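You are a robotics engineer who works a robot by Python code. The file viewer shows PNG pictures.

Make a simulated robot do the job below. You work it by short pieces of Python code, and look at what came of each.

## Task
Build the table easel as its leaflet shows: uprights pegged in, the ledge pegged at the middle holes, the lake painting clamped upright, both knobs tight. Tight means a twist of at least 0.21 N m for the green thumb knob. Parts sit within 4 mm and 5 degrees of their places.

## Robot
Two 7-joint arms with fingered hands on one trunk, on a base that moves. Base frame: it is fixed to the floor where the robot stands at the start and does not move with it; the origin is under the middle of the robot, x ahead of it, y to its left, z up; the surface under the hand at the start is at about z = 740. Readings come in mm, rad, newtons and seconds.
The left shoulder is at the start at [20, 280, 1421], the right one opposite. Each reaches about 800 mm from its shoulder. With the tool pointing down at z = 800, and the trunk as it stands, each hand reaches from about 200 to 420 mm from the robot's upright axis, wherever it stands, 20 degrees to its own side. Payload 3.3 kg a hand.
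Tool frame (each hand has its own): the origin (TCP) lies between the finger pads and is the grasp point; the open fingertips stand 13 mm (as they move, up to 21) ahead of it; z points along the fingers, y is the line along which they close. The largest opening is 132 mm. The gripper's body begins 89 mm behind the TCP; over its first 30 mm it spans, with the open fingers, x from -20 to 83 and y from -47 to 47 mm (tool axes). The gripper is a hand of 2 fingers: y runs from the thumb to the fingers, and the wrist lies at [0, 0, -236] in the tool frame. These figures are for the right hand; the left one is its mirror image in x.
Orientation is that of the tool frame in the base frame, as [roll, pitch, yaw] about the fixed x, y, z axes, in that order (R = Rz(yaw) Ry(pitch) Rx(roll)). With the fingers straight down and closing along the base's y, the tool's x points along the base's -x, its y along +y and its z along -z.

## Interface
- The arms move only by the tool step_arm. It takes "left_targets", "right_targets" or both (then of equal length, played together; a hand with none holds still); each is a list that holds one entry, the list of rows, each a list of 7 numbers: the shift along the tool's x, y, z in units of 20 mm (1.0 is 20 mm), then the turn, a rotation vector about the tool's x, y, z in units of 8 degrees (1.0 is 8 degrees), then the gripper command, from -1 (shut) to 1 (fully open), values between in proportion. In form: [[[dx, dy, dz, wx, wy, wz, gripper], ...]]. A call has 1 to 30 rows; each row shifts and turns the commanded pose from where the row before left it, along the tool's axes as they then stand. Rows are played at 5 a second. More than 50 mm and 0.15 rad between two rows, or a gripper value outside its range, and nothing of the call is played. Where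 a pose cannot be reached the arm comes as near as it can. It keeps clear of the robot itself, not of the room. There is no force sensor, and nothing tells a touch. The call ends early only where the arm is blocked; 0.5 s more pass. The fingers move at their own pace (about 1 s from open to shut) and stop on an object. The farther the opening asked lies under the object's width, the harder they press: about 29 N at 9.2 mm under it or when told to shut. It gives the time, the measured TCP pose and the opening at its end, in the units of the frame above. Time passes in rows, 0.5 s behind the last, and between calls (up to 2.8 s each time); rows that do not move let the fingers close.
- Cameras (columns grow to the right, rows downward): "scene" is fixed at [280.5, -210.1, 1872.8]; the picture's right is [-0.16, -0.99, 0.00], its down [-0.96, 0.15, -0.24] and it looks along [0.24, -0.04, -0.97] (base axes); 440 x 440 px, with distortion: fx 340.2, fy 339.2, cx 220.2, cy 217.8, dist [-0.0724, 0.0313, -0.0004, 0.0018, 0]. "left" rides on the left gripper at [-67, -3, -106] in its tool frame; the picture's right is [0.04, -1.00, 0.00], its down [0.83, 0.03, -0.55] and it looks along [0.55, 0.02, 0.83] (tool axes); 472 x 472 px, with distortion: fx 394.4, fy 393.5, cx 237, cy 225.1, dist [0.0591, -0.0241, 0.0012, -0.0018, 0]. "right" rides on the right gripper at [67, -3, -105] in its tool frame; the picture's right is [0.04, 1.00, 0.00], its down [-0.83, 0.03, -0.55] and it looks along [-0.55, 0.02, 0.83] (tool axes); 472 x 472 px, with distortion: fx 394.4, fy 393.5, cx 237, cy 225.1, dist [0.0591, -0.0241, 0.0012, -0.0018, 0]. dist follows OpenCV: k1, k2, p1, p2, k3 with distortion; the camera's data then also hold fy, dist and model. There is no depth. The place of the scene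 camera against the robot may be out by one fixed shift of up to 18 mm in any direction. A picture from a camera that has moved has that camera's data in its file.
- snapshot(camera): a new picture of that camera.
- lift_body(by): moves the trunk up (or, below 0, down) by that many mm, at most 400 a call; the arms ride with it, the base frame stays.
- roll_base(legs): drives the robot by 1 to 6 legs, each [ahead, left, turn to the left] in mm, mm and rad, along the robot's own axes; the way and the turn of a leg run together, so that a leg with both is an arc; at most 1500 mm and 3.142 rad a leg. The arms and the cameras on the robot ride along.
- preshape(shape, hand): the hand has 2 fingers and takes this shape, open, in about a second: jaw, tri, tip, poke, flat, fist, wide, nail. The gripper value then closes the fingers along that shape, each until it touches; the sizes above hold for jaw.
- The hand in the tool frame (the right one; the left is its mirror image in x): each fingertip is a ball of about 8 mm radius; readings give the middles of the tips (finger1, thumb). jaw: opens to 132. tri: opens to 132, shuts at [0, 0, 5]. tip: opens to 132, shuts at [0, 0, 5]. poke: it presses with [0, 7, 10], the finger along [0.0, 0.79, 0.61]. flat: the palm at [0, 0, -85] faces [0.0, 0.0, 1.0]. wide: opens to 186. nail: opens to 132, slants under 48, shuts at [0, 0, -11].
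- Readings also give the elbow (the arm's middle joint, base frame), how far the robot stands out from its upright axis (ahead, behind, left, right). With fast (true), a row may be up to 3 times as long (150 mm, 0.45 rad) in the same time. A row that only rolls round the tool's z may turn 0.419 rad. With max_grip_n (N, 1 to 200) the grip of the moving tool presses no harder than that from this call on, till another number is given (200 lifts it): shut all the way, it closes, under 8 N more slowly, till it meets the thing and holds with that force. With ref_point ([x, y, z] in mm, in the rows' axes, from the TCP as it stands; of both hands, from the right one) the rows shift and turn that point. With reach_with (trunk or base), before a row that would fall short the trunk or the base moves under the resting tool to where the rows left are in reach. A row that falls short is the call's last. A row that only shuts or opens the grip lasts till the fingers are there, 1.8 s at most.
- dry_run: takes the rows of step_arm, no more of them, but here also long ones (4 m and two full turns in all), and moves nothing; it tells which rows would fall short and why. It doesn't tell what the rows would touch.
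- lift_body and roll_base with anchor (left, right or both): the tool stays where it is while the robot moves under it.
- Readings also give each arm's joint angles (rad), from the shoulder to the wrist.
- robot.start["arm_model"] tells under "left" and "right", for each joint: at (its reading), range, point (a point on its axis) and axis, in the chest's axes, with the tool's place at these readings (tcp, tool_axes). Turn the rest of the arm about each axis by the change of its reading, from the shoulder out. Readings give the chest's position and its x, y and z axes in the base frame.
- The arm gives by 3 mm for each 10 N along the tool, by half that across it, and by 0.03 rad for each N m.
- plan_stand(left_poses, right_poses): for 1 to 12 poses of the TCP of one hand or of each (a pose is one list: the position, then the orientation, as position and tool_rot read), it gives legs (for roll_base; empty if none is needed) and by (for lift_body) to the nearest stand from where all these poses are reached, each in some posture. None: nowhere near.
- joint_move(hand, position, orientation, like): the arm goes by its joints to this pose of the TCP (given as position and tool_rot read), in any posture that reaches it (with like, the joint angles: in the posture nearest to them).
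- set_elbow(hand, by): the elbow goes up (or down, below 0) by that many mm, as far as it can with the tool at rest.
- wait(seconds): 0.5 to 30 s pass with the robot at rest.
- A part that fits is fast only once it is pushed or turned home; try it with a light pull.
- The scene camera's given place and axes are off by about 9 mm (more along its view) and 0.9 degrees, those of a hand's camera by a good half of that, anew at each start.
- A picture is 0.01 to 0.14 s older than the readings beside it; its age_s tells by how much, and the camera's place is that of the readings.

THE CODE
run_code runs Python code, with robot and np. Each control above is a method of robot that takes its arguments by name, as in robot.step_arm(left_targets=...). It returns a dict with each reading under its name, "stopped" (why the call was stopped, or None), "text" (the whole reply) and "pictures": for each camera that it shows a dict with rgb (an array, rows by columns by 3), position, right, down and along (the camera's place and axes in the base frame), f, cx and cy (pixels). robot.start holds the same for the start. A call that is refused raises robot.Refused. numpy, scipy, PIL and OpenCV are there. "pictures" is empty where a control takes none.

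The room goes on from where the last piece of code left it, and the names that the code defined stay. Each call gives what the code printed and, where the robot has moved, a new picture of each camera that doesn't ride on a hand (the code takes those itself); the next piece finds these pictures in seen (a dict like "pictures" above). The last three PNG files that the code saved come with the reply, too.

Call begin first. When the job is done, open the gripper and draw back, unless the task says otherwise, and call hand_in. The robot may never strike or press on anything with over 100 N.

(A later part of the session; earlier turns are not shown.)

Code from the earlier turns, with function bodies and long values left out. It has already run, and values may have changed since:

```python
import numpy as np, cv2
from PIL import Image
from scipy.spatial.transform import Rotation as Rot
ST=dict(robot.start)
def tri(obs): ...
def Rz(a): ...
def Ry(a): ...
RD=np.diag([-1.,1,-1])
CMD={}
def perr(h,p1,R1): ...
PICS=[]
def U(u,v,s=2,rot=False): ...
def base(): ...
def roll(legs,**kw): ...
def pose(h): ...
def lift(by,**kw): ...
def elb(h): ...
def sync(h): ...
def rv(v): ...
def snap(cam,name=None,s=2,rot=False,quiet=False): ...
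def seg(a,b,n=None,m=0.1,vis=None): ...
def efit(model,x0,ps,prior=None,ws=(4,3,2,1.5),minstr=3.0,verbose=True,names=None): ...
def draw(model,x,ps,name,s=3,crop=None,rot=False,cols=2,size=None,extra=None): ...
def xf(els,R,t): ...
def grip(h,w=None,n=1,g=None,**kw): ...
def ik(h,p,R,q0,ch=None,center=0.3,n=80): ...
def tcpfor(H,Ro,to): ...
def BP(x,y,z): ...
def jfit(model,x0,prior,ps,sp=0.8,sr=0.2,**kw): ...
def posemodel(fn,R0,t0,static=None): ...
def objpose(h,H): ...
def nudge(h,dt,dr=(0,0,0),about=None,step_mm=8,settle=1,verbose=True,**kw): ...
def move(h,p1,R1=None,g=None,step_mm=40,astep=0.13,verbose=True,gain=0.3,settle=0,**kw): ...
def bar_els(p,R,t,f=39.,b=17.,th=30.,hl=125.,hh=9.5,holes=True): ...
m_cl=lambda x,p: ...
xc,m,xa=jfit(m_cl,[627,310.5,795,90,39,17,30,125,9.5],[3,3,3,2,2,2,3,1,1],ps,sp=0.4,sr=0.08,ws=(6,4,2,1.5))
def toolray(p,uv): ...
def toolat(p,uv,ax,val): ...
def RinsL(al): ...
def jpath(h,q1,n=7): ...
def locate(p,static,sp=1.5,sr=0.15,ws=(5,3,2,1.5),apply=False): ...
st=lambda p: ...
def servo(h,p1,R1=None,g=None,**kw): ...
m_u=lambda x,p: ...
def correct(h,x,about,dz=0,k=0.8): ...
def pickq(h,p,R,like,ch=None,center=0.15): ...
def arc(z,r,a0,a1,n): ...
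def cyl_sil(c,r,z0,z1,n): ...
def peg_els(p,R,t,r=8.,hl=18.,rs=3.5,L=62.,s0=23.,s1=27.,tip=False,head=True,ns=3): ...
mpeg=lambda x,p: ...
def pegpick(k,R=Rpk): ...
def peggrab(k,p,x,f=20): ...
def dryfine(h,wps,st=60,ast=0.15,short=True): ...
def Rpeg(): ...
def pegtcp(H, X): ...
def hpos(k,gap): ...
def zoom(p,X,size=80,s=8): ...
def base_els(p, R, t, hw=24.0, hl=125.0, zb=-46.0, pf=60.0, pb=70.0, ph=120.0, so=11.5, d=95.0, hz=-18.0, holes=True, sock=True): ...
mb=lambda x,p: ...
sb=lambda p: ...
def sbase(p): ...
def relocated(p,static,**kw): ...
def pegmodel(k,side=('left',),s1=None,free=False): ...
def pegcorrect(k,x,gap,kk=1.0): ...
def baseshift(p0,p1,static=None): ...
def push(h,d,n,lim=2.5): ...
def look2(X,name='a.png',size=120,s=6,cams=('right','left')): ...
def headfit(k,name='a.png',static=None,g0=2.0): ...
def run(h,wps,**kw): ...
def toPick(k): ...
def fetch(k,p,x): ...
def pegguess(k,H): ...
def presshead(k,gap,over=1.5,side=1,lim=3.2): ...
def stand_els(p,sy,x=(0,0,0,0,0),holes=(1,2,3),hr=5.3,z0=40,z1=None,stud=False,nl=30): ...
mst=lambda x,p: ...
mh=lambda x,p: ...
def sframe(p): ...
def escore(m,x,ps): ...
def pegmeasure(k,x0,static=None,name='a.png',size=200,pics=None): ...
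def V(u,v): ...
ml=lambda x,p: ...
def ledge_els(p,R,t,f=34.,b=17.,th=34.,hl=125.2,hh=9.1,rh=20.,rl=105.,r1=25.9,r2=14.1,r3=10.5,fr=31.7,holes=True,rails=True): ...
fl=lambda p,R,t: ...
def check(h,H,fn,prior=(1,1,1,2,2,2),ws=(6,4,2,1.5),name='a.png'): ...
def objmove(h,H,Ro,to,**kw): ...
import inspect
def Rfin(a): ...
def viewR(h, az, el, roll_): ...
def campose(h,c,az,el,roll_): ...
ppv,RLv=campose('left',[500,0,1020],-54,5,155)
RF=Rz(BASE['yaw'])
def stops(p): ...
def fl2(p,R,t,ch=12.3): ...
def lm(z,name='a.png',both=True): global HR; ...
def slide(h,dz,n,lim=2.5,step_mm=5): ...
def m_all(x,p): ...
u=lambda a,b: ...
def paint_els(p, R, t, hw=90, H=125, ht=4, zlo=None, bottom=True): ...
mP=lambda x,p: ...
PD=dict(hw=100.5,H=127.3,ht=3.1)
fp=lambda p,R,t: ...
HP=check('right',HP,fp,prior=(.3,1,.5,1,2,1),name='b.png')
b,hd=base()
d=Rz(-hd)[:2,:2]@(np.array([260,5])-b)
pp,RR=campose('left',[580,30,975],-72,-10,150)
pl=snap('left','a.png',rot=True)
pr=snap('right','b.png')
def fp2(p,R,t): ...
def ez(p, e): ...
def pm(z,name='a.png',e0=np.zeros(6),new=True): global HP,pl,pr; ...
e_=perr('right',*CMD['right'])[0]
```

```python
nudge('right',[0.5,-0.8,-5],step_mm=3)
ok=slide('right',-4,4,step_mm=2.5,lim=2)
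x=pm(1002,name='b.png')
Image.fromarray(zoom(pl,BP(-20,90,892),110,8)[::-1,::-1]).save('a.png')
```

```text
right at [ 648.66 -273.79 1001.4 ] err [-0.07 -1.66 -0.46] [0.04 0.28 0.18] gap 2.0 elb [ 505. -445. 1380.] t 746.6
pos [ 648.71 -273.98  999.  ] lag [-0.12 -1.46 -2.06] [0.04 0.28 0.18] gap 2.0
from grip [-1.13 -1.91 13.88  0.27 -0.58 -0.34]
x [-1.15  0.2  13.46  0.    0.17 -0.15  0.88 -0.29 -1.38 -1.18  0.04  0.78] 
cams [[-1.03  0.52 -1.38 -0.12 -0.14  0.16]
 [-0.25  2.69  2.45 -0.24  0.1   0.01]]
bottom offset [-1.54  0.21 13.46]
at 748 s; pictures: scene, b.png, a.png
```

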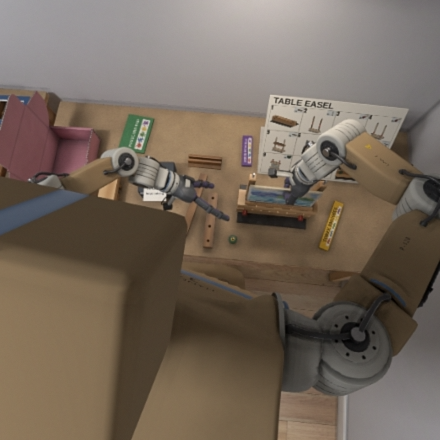

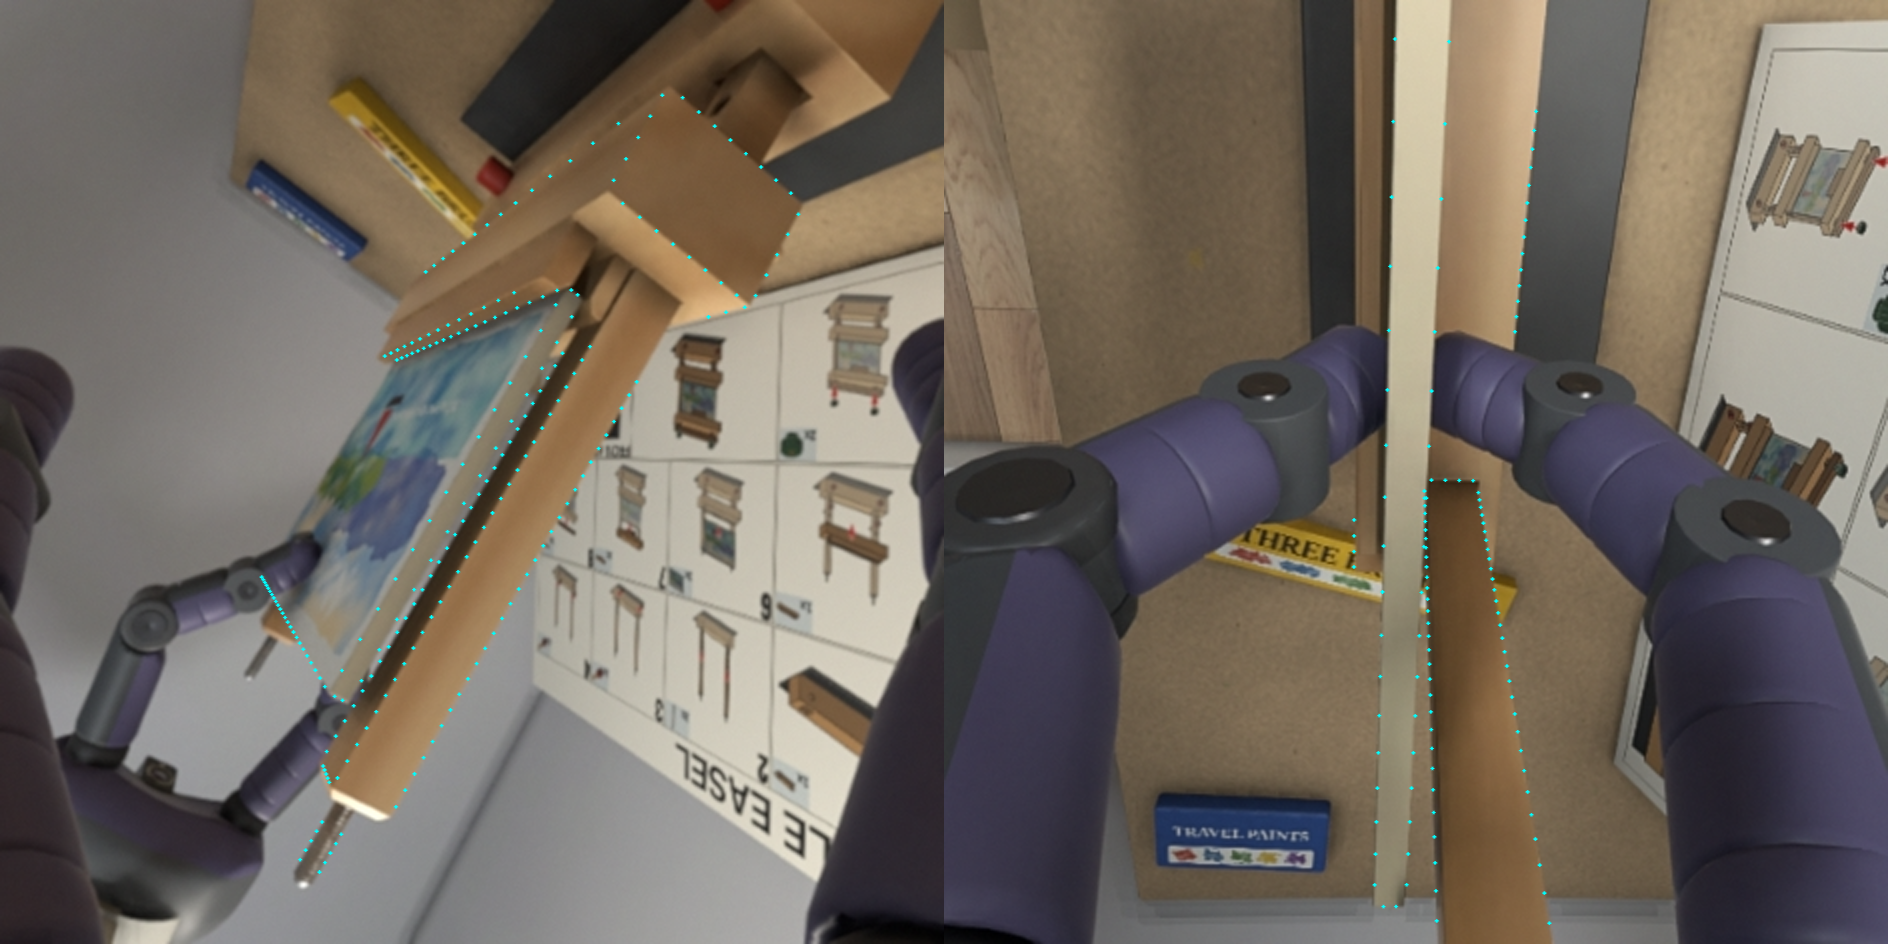

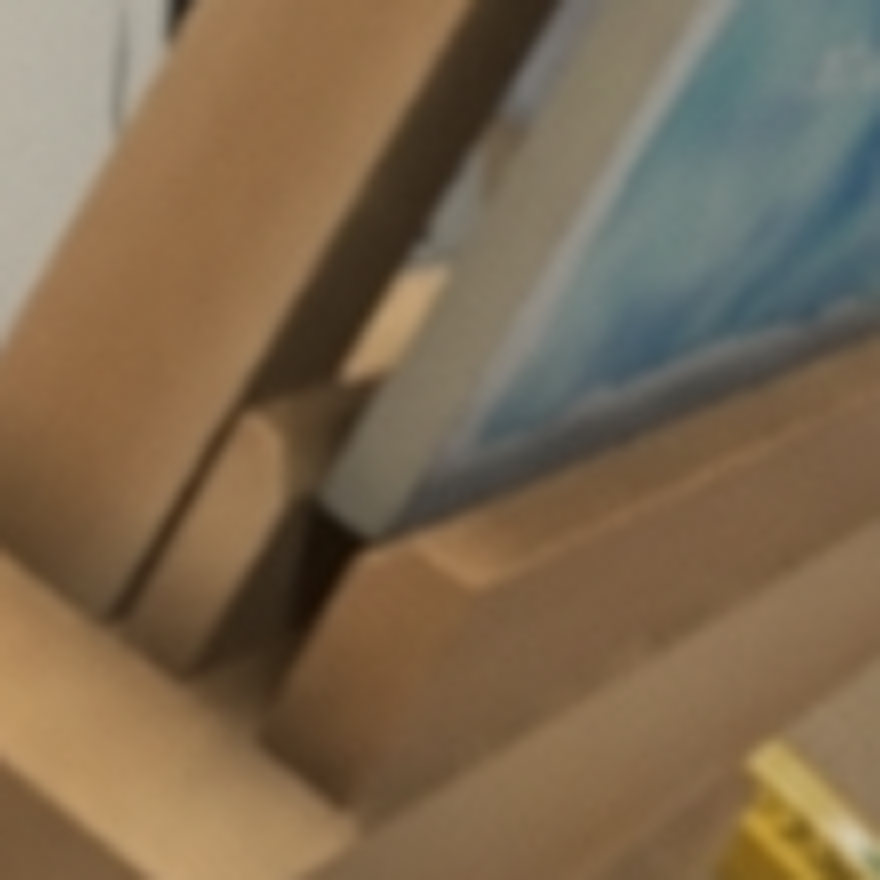

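```python
nudge('right',[1.2,0,0],step_mm=3)
ok=slide('right',-3,4,step_mm=2.5,lim=3)
x=pm(1002,name='b.png')
Image.fromarray(zoom(pl,BP(-20,90,892),110,8)[::-1,::-1]).save('a.png')
```

```text
right at [ 649.44 -272.44  998.3 ] err [ 0.35 -3.   -1.36] [0.04 0.28 0.18] gap 2.0 elb [ 501. -442. 1372.] t 751.3
pos [ 650.31 -273.76  995.4 ] lag [-0.52 -1.68 -1.46] [0.04 0.28 0.18] gap 2.0
pos [ 651.08 -275.11  991.9 ] lag [-1.29 -0.33 -0.96] [0.04 0.28 0.18] gap 2.0
pos [ 649.95 -273.96  989.4 ] lag [-0.16 -1.48 -1.46] [0.04 0.16 0.17] gap 2.0
pos [ 651.09 -273.97  985.6 ] lag [-1.3  -1.47 -0.66] [-0.01  0.16  0.17] gap 2.0
from grip [ 1.29 -1.92  0.48  0.33 -0.47 -0.32]
x [ 0.5  -4.17  1.29  0.17 -2.84  0.04  0.89 -0.35 -1.23 -0.95 -0.24  0.89] 
cams [[-0.12  0.83 -1.69 -0.25 -0.01  0.06]
 [ 0.7   0.84 -0.8  -0.24  0.01 -0.16]]
bottom offset [ 6.81 -3.79  1.45]
at 755 s; pictures: scene, b.png, a.png
```

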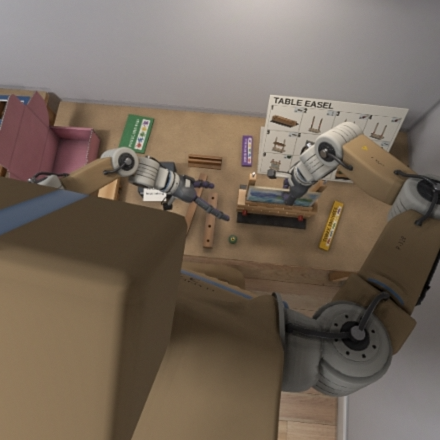

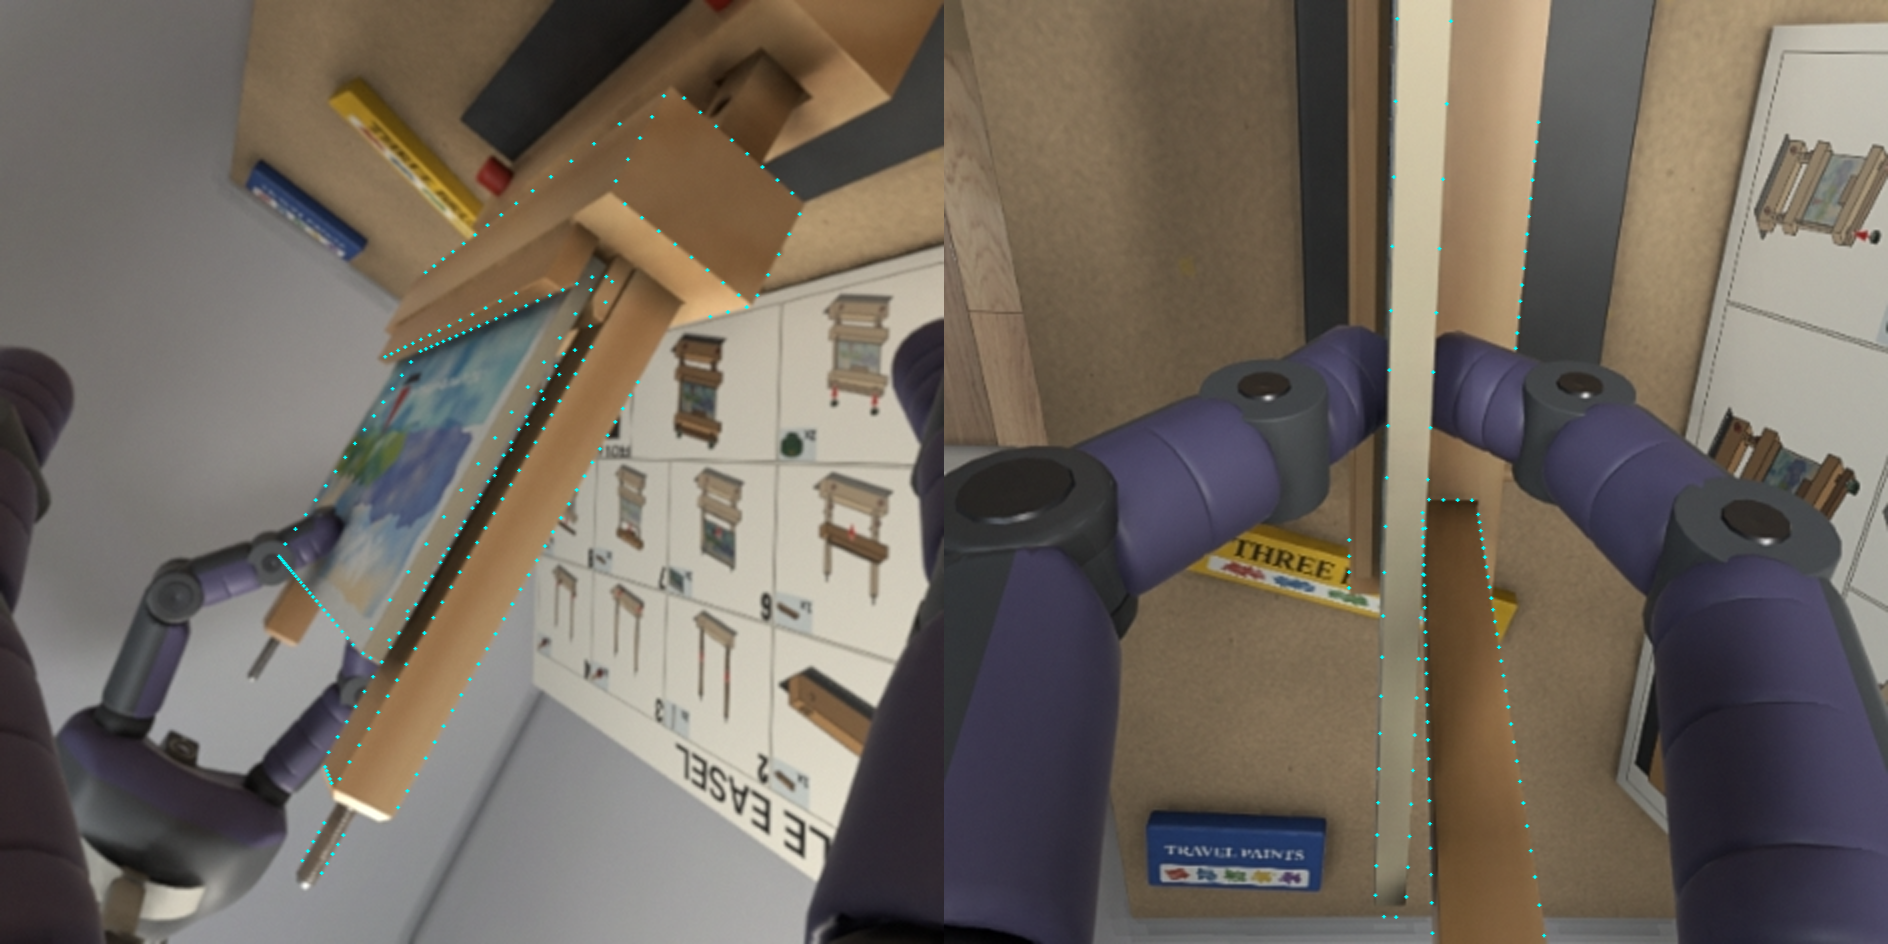

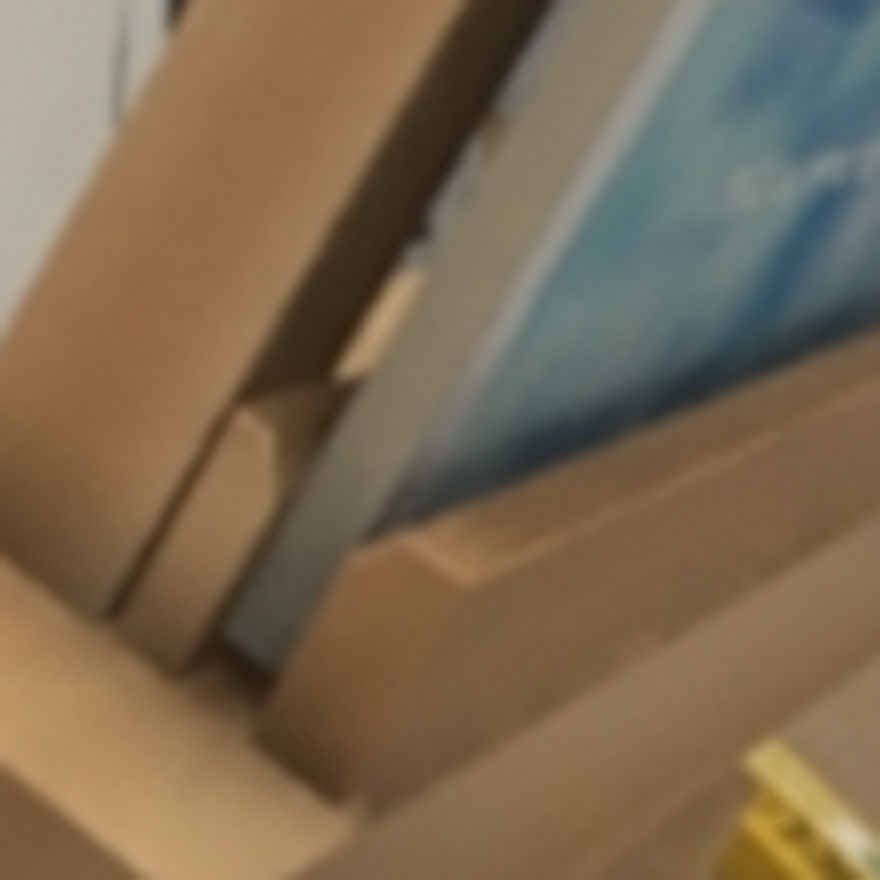

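```python
ok=slide('right',-1.5,3,step_mm=2.5,lim=2.2)
pl=snap('left',quiet=True)
a=zoom(pl,BP(-20,90,892),110,6)[::-1,::-1]
grip('right',12,n=2); grip('right',30,n=2)
p0,R0=CMD['right']
move('right',p0+[0,0,45],step_mm=12)
pl=snap('left','b.png',rot=True); pr=snap('right','c.png')
Image.fromarray(np.hstack([a,zoom(pl,BP(-20,90,892),110,6)[::-1,::-1]])).save('a.png')
```

```text
pos [ 651.14 -274.17  983.9 ] lag [-1.35 -1.28 -0.46] [-0.01  0.16  0.17] gap 2.0
pos [ 651.12 -274.48  982.6 ] lag [-1.33 -0.96 -0.66] [-0.01  0.16  0.17] gap 2.0
pos [ 651.32 -274.84  980.6 ] lag [-1.53 -0.6  -0.16] [-0.01  0.16  0.05] gap 2.0
right gap 12.2 [[0.0, 13.1, 5.3], [-0.2, -14.5, 4.7]] pos [ 650.7  -274.07  980.1 ]
right gap 30.3 [[0.2, 22.6, 4.5], [0.8, -22.8, 5.9]] pos [ 650.7  -274.07  980.1 ]
right at [ 650.23 -275.03 1025.8 ] err [-0.44 -0.42 -0.36] [-0.01  0.28  0.18] gap 30.3 elb [ 502. -446. 1392.] t 763.1
pic 219 left [584.46  30.69 979.68]
pic 220 right [ 647.99 -227.75 1142.88]
at 763 s; pictures: scene, b.png, c.png, a.png
```

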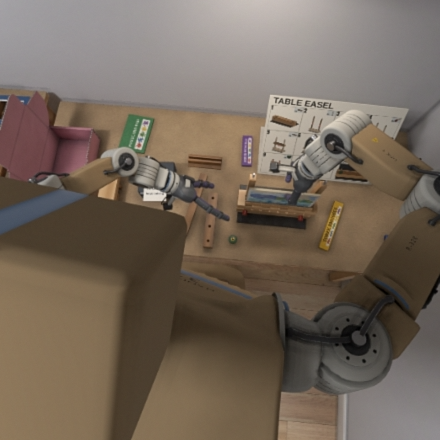

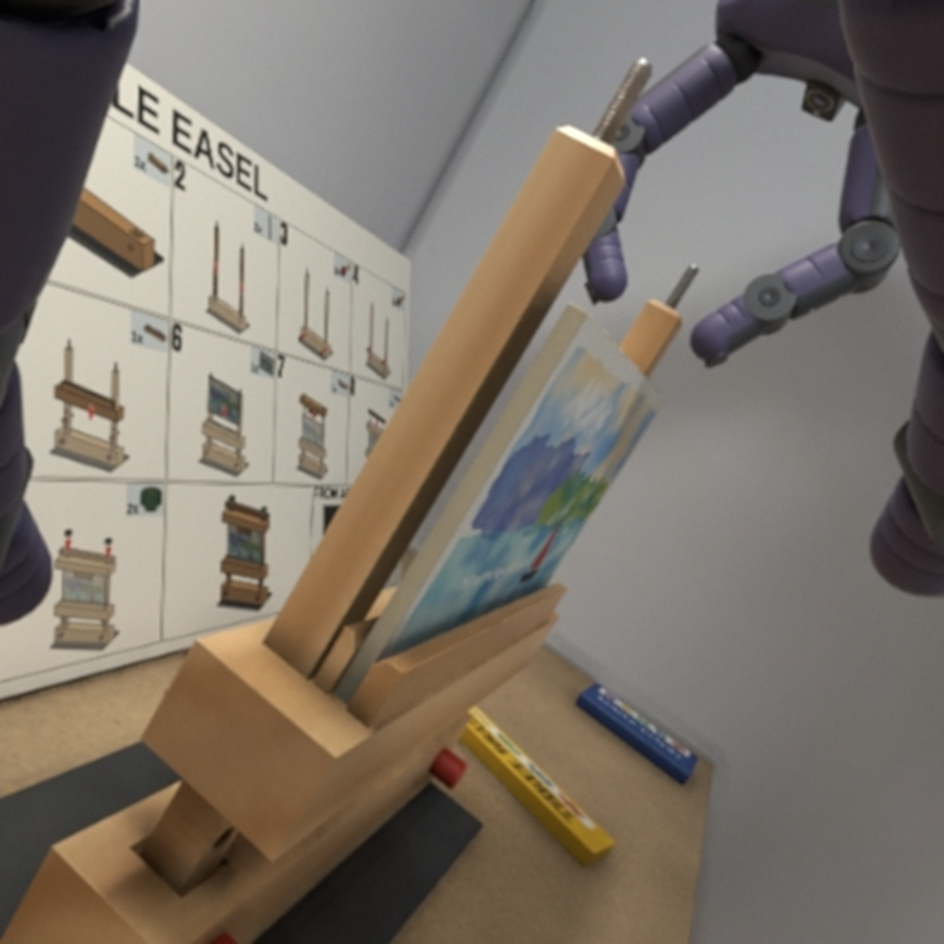

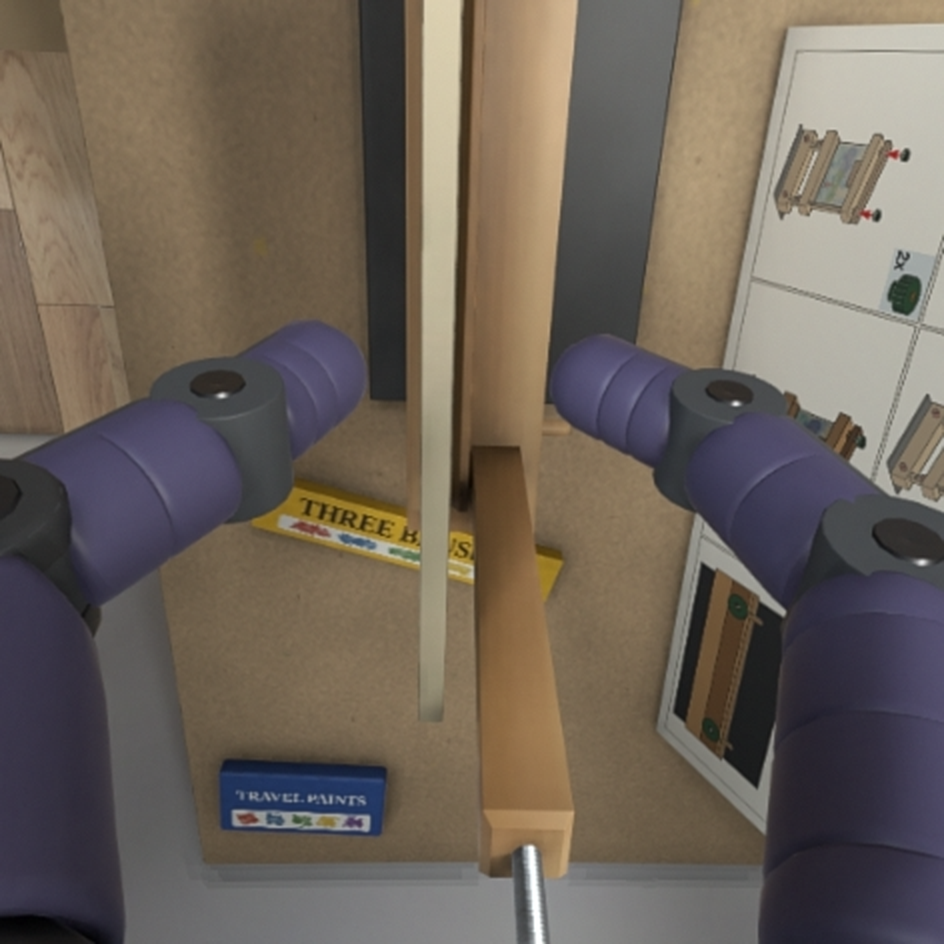

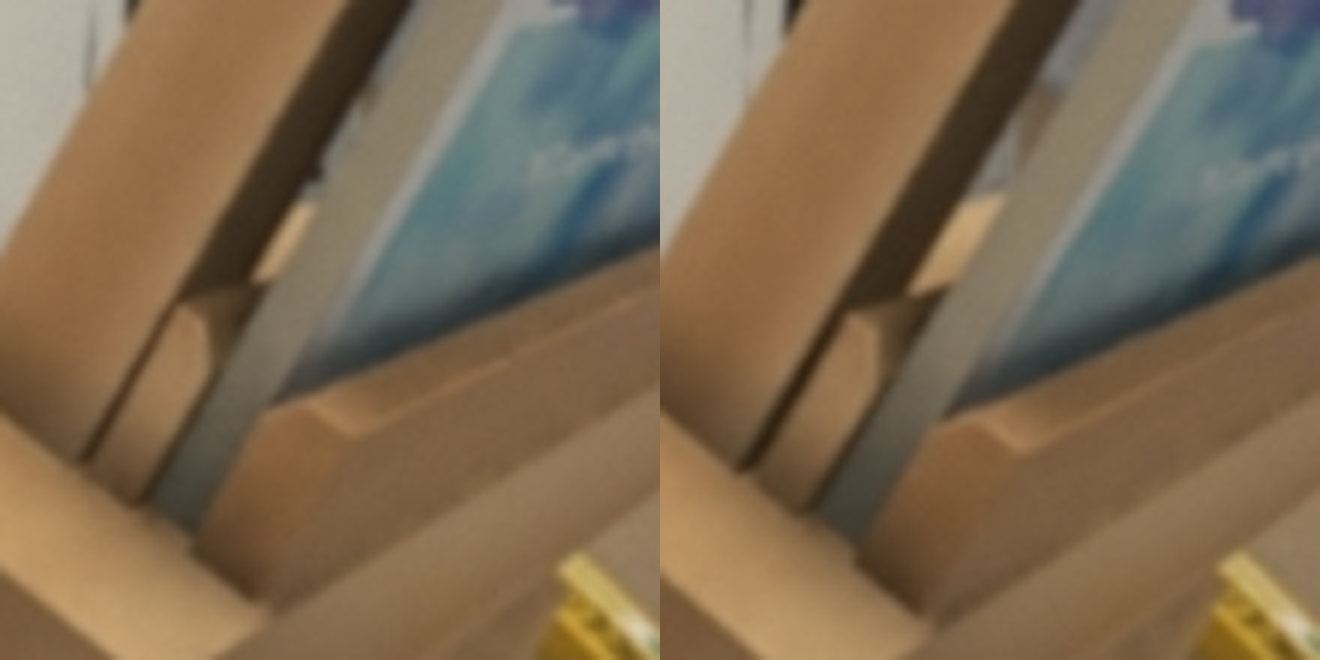

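```python
def fp3(p,R,t):
    return paint_els(p,R,t,**PD,zlo=-85,bottom=False)
tt=BP(-20,0,990)
mm=lambda x,p: fp3(p,rv(np.radians(x[3:6]))@RF,tt+x[:3])+ez(p,x[6:])
best=None
for z0 in (-8,-4,0,4,8):
    x,m,xa=jfit(mm,np.r_[-4,0,z0,0,-1.8,0,np.zeros(6)],[3,3,4,.5,1.5,1,.3,.4,.3,.4,.7,.7],[pl,pr],sp=2,sr=.2,ws=(6,4,3,2,1.5),verbose=False)
    print(z0,x)
x,m,xa=jfit(mm,np.r_[-4,0,-4,0,-1.8,0,np.zeros(6)],[3,3,4,.5,1.5,1,.3,.4,.3,.4,.7,.7],[pl,pr],sp=2,sr=.2,ws=(6,4,3,2,1.5))
draw(m,xa,[pl,pr],'a.png',s=2)
print(tri([(pl,U(657,412,2,True)),(pr,U(420,720,2,False))]))
```

```text
-8 [-2.13 -6.18 -6.15 -0.2  -1.2   0.33  0.58 -0.99 -0.11 -0.53  0.23  3.98]
-4 [-3.19 -0.99  1.94 -0.52 -1.15  0.43  0.72 -0.85  0.09 -0.54 -0.25  3.88]
0 [-3.05 -0.    2.24 -0.58 -1.12  0.57  0.76 -0.77 -0.06 -0.3   0.04  3.85]
4 [-3.06  0.06  2.39 -0.59 -1.12  0.58  0.75 -0.77 -0.06 -0.3   0.13  3.86]
8 [-3.22 -0.57  8.85 -0.21 -1.01  0.4   0.73 -0.78  0.12 -0.56 -0.24  3.92]
x [-3.19 -0.99  1.94 -0.52 -1.15  0.43  0.72 -0.85  0.09 -0.54 -0.25  3.88] 
cams [[-0.95  0.46 -0.21 -0.04  0.14  0.39]
 [-1.1  -0.62 -1.06  0.1   0.05 -0.23]]
(array([ 645.34, -378.71,  991.45]), [1.43, 1.43])
at 763 s; pictures: a.png
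```

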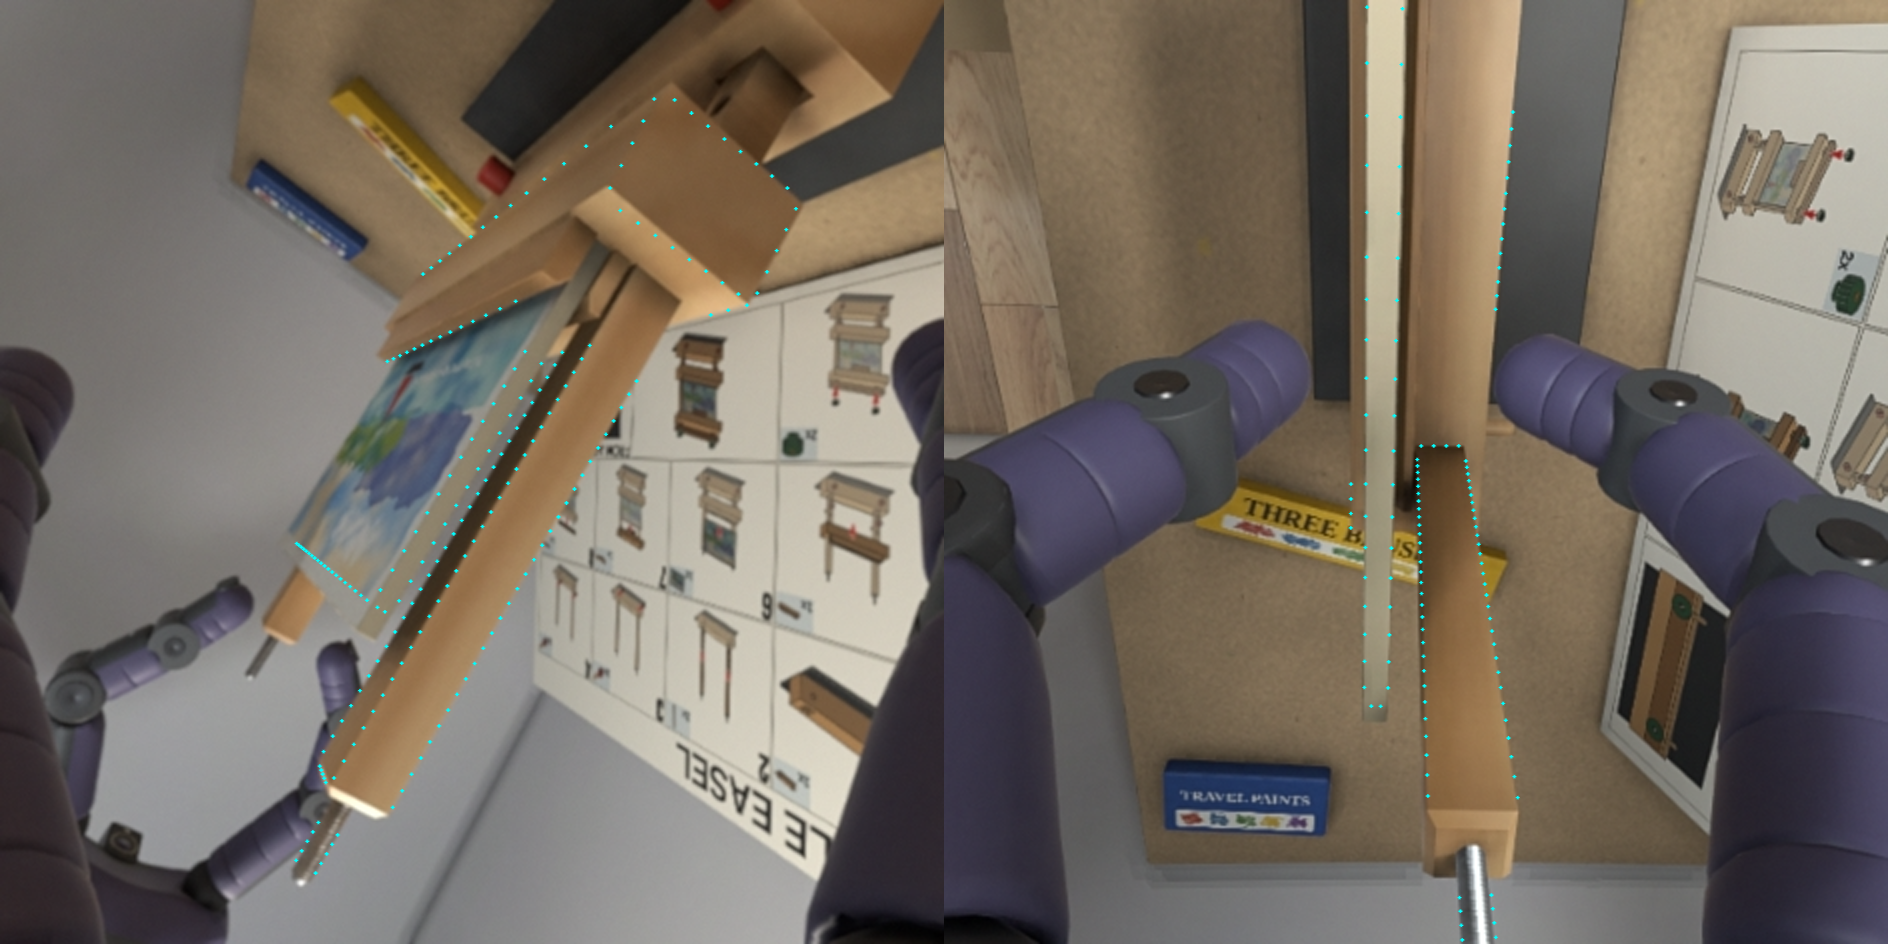

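```python
pp,RR=campose('right',[400,-272,1030],0,-22,180)
print(pp,pp-236*RR[:,2])
wp=[([640,-274,1060],CMD['right'][1]),([540,-274,1040],CMD['right'][1]),(pp,RR)]
print(dryfine('right',wp,st=48))
run('right',wp,settle=1)
grip('right',g=1,n=2,max_grip_n=200)
pr=snap('right','a.png',rot=True)
```

```text
[ 514.7  -271.44  981.36] [ 381.19 -271.41 1175.96]
[1, 4, 16] every row is in reach
right at [ 515.18 -272.02  981.7 ] err [-0.48  0.59 -0.34] [ 0.05 -0.17 -0.06] gap 30.5 elb [ 526. -352. 1319.] t 768.5
[1.115, 0.347, -2.506, 2.173, -1.463, -1.517, 2.358]
right gap 131.4 [[0.0, 74.1, 4.9], [0.0, -74.6, 5.1]] pos [ 514.45 -272.01  981.7 ]
pic 221 right [ 400.91 -270.27 1036.95]
at 771 s; pictures: scene, a.png
```

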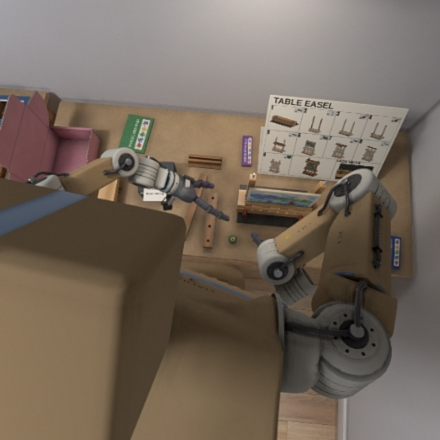

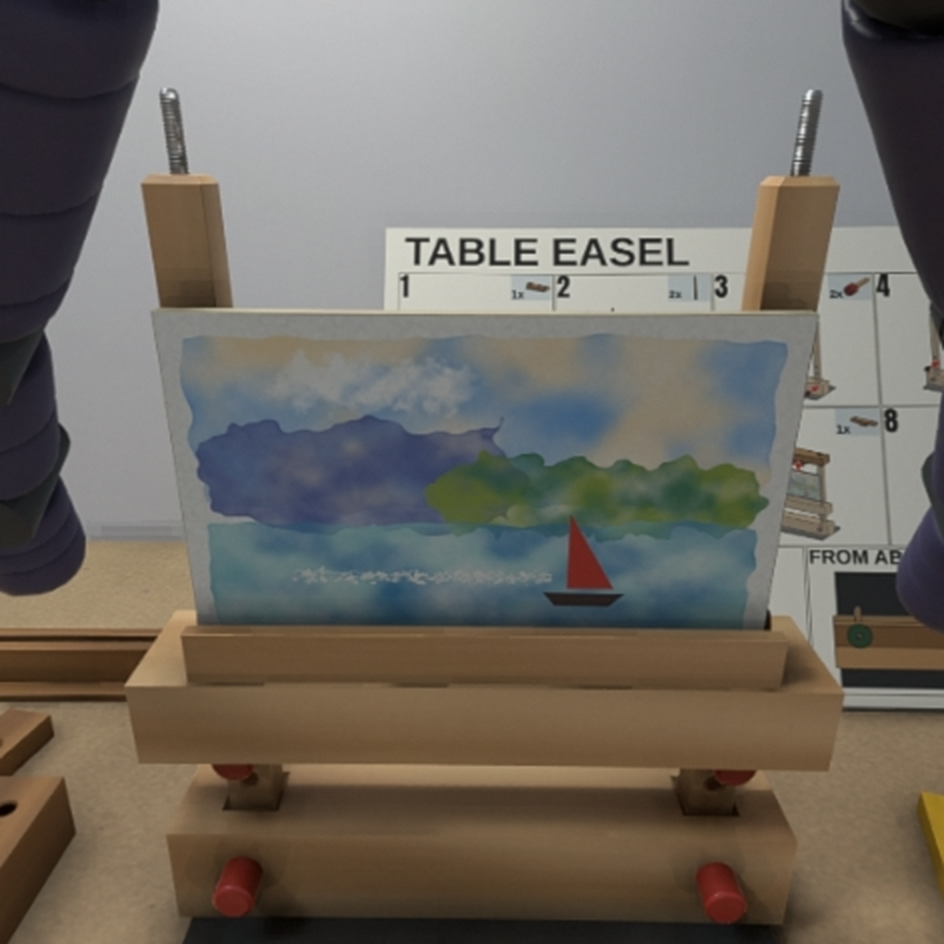

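```python
pf=PICS[221]; pl=PICS[219]; pr=PICS[220]
def ez2(p,e):
    dx=(e[1]+e[3])/2*np.pi/180*81; dy=-(e[0]+e[2])/2*np.pi/180*81
    Rl=Ry(e[5])@RF; tl=BP(dx,dy,872+e[4])
    if p['id']==221 or p.get('front'):
        E=xf([seg([-34,-125,0],[-34,-106,0],4),seg([-34,125,0],[-34,106,0],4),seg([-34,-125,-34],[-34,125,-34],24)]+[seg([-34,s*125.2,-34],[-34,s*125.2,0],6) for s in(-1,1)]+[seg([-34,s*125.2,0],[17,s*125.2,0],6) for s in(-1,1)],Rl,tl)
        E+=stand_els(p,1,[0,0,e[0],e[1],0],holes=(),z0=248,stud=True,nl=6)+stand_els(p,-1,[0,0,e[2],e[3],0],holes=(),z0=248,stud=True,nl=6)
        E+=xf([seg([-24.1,s*125.4,-40],[-24.1,s*125.4,0],8) for s in(-1,1)]+[seg([-24.1,-120,0],[-24.1,120,0],20)],RF,BP(0,0,792.2))
        return E
    return ez(p,e)
tt=BP(-20,0,999)
mm=lambda x,p: fp3(p,rv(np.radians(x[3:6]))@RF,tt+x[:3])+ez2(p,x[6:])
x,m,xa=jfit(mm,np.r_[-4,0,0,0,-1.8,0,0.3,0,0.3,0,0,0],[3,3,2,.3,1.5,.5,.4,.4,.4,.4,.7,.5],[pf,pl,pr],sp=2,sr=.2,ws=(5,3,2,1.5))
draw(m,xa,[pf,pl],'a.png',s=2,rot=True)
```

```text
x [-3.26  0.95  0.82 -0.02 -0.8   0.43  0.07 -0.9   0.13 -0.47 -1.16  2.05] 
cams [[-0.68 -0.96 -0.72  0.    0.13 -0.02]
 [-1.98 -2.05 -1.87 -0.19 -0.07  0.7 ]
 [-0.44 -0.53 -1.68 -0.1   0.17 -0.31]]
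at 771 s; pictures: a.png
```

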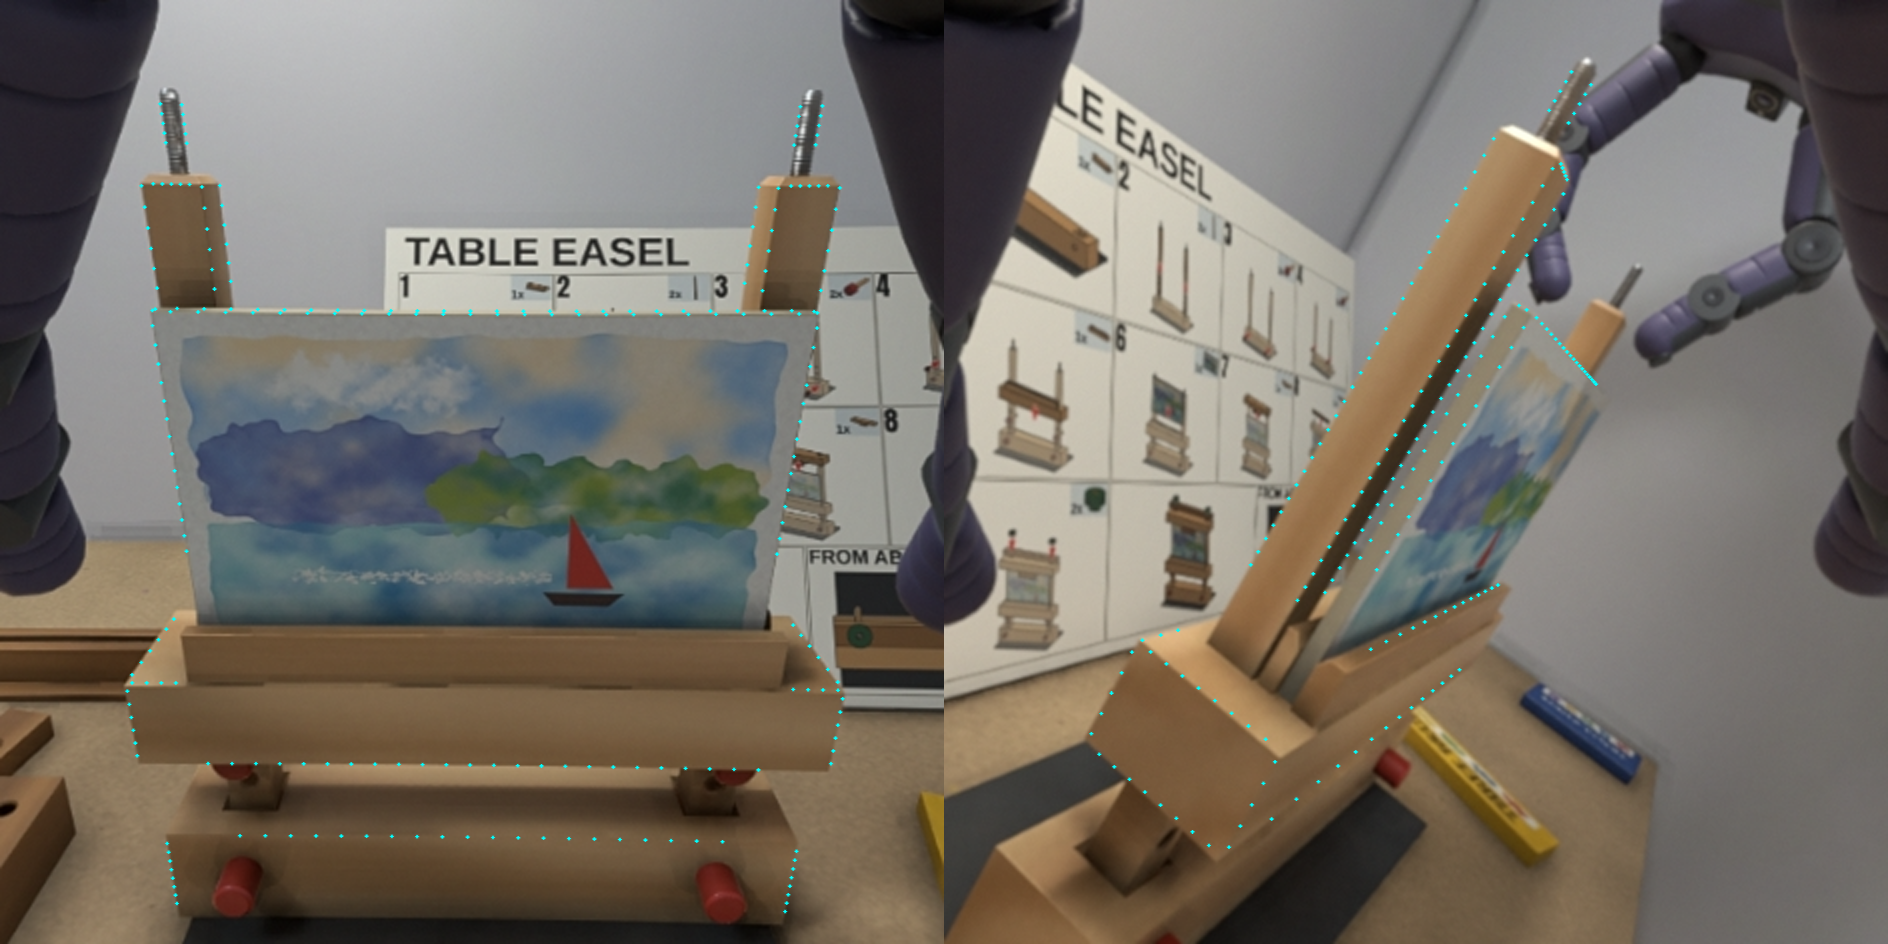

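```python
def RDt(a): return Ry(-a)@RD   # wrist leaning toward the robot by a
print(RDt(6)[:,2])
for ch in ([230,220,1250,30],[230,220,1320,30],[210,200,1280,25],[240,180,1280,30]):
    print(ch)
    for nm,pp,RR in [('bar',[627,299,786],RDt(0)),('barup',[627,299,860],RDt(0)),('knob2',[519,350,750],RDt(0))]:
        q,e,mg,el=ik('right',pp,RR,[1.1,0.5,-1.9,1.3,-1.0,-0.2,1.0],ch=ch,center=0.15)
        print('  ',nm,q.round(2),'e %.1f m %.2f'%(e,mg),el.round(0))
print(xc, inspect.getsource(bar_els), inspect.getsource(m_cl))
```

```text
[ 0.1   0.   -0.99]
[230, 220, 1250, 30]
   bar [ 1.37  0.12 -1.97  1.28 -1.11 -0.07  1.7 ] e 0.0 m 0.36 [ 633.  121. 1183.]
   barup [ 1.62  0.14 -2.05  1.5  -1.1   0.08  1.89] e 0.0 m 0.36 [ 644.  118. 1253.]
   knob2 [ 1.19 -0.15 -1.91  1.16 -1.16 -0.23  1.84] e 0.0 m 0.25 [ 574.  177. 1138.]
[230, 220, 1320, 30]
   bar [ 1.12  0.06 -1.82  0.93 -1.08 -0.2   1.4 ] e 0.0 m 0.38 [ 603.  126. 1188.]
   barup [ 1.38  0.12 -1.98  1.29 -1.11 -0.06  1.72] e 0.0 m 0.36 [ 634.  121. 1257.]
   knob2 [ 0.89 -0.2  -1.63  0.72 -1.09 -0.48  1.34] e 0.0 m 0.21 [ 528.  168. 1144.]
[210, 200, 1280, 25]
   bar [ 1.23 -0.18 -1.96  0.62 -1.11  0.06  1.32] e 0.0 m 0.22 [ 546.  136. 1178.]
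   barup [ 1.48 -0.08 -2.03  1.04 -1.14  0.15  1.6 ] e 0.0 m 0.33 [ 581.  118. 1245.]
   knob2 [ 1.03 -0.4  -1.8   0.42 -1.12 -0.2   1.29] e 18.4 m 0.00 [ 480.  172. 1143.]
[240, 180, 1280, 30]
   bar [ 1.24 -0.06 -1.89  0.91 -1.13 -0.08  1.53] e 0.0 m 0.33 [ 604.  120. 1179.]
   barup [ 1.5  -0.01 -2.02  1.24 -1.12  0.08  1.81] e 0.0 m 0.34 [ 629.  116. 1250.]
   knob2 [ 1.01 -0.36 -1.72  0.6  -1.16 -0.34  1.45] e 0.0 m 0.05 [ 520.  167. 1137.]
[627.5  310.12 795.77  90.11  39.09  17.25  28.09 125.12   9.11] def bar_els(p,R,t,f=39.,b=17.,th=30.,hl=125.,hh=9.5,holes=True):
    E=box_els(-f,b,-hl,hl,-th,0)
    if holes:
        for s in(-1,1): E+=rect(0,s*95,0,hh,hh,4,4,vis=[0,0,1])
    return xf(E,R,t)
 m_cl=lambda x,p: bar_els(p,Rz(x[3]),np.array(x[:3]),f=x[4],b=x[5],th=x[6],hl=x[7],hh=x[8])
at 771 s; pictures: none, as the robot has not moved
```

```python
run('left',[([600,60,1020],RLv),([560,200,1150],RLv)])
grip('right',80,n=1)
run('right',[([545,-230,1000],RD)])
b,hd=base()
d=Rz(-hd)[:2,:2]@(np.array([225,220])-b)
roll([[float(d[0]),float(d[1]),0.0]]); sync('left'); sync('right')
roll([[0,0,float(np.radians(30-base()[1]))]]); sync('left'); sync('right')
print(pose('left')[0],pose('right')[0],elb('left'),elb('right'))
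```

```text
left at [ 559.88  201.61 1150.3 ] err [ 0.12 -1.61 -0.3 ] [-0.02 -0.02 -0.24] gap 132.1 elb [ 298.  562. 1357.] t 774.7
[-0.063, 1.253, -0.52, 2.176, -0.408, 0.199, -0.288]
right gap 78.4 [[-0.2, 47.3, 4.2], [-0.1, -47.8, 4.2]] pos [ 513.85 -268.96  982.9 ]
0 [5] right hand would fall short: row 1, 2, 3, 4, 5 (row 1: joint 3, 5 at its end (1 is at the shoulder); short by 9.0 mm and 0.105 rad; another posture of the arm reaches the last pose; with reach_with the robot looks for a place from which the rows are in reach)
Traceback (most recent call last):
  File "code185", line 3, in <module>
    run('right',[([545,-230,1000],RD)])
    ~~~^^^^^^^^^^^^^^^^^^^^^^^^^^^^^^^^
  File "code95", line 5, in run
    if 'every row' not in t: print(i,t); raise RuntimeError('path not in reach')
                                         ^^^^^^^^^^^^^^^^^^^^^^^^^^^^^^^^^^^^^^^
RuntimeError: path not in reach
at 777 s; pictures: scene
```

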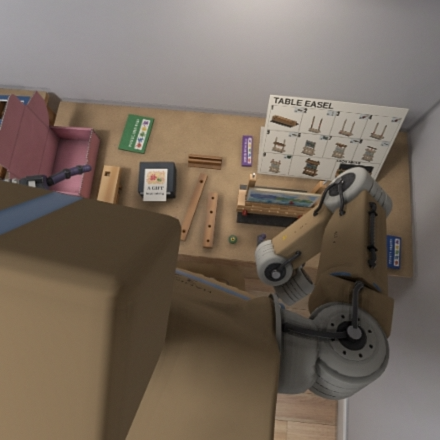

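```python
print(ST['right_joint angles'])
for wp in ([([540,-274,1040],Rfin(7)),([545,-230,1000],RD)],[([540,-274,1000],Rfin(7))],[([540,-272,960],CMD['right'][1]),([545,-260,950],RD)],[([560,-290,980],Rz(-30)@CMD['right'][1]),([545,-260,950],RD)]):
    print(dryfine('right',wp,st=48))
```

```text
[1.124, 0.328, -2.527, 2.171, -1.47, -1.511, 2.393]
[12, 23] every row is in reach
[12] right hand would fall short: row 2 (row 2: joint 3 at its end (1 is at the shoulder); short by 2.0 mm and 0.07 rad; another posture of the arm reaches the last pose; with reach_with the robot looks for a place from which the rows are in reach)
[1, 6] right hand would fall short: row 1, 2, 3, 4, 5, 6 (row 1: joint 3, 5 at its end (1 is at the shoulder); short by 30.0 mm and 0.0 rad; another posture of the arm reaches the last pose; with reach_with the robot looks for a place from which the rows are in reach
[4, 10] every row is in reach
at 777 s; pictures: scene
```

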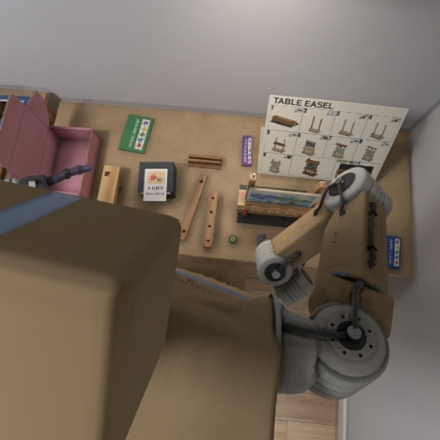

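```python
run('right',[([540,-274,1040],Rfin(7))])
run('right',[([545,-230,1000],RD)])
q=ST['right_joint angles']
assert q[4]<0 and q[5]>-1.2, q
b,hd=base()
d=Rz(-hd)[:2,:2]@(np.array([225,220])-b)
roll([[float(d[0]),float(d[1]),0.0]]); sync('left'); sync('right')
roll([[0,0,float(np.radians(30-base()[1]))]]); sync('left'); sync('right')
print(pose('left')[0],pose('right')[0],elb('left'),elb('right'))
```

```text
right at [ 537.79 -270.29 1038.2 ] err [ 2.21 -3.71  1.8 ] [ 1.04  0.39 -1.53] gap 78.4 elb [ 483. -481. 1426.] t 780.1
[1.429, 0.897, -1.963, 2.133, -1.075, -0.304, 2.702]
right at [ 543.47 -228.76  999.8 ] err [ 1.53 -1.24  0.2 ] [ 0.43  0.4  -0.78] gap 78.4 elb [ 542. -399. 1406.] t 783.6
[1.424, 0.548, -2.115, 1.993, -1.045, -0.368, 1.374]
base T (array([223.7 , 215.39]), np.float64(0.5333509012425015)) stands out [371.0, 302.0, 625.0, 485.0]
base T (array([218.48, 215.56]), np.float64(29.81149423242757)) stands out [371.0, 298.0, 627.0, 482.0]
[ 390.17  528.4  1150.9 ] [587.11 147.05 999.4 ] [ -17.41  716.11 1354.4 ] [ 667.55   -2.77 1411.3 ]
at 787 s; pictures: scene
```

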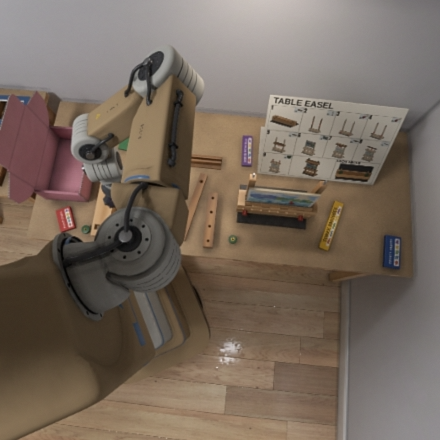

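```python
run('right',[([620,295,1000],RD)])
lift(-90); sync('left'); sync('right')
lift(-70,anchor='right'); sync('left'); sync('right')
run('right',[([620,299,890],RD)],settle=1)
pr=snap('right',quiet=True)
CB=dict(f=39.1,b=17.25,th=28.1,hl=125.1,hh=9.1)
fc=lambda p,R,t: bar_els(p,R,t,**CB)
tC=np.array(xc[:3]); RC=Rz(xc[3])
m=posemodel(fc,RC,tC); x=efit(m,np.zeros(6),[pr],prior=[6,6,1,.2,.2,1.5],ws=(14,8,5,3,2,1.5))
draw(m,x,[pr],'a.png',s=2,cols=1,rot=True)
```

```text
right at [ 619.07  293.48 1000.  ] err [0.93 1.52 0.  ] [ 0.49 -0.11  0.02] gap 78.4 elb [ 635.  111. 1391.] t 788.9
[1.367, 0.136, -1.932, 1.328, -1.152, -0.106, 1.724]
chest [ 226.26  220.2  1369.5 ] L [ 389.78  529.85 1060.3 ] R [619.17 295.05 909.4 ]
chest [ 227.98  220.35 1303.2 ] L [390.22 528.2  989.9 ] R [619.5 293.8 909.7]
right at [619.91 301.66 892.8 ] err [ 0.09 -2.66 -2.8 ] [-0.21 -0.17  0.19] gap 78.4 elb [ 639.  105. 1244.] t 793.4
[1.386, 0.178, -1.7, 1.405, -1.374, -0.162, 1.744]
fit n 46 med px 0.08 
 x [-0.21  0.27  0.42  0.01 -0.09  0.  ] 
 sd [0.33 0.05 0.32 0.19 0.15 0.05]
at 793 s; pictures: scene, a.png
```

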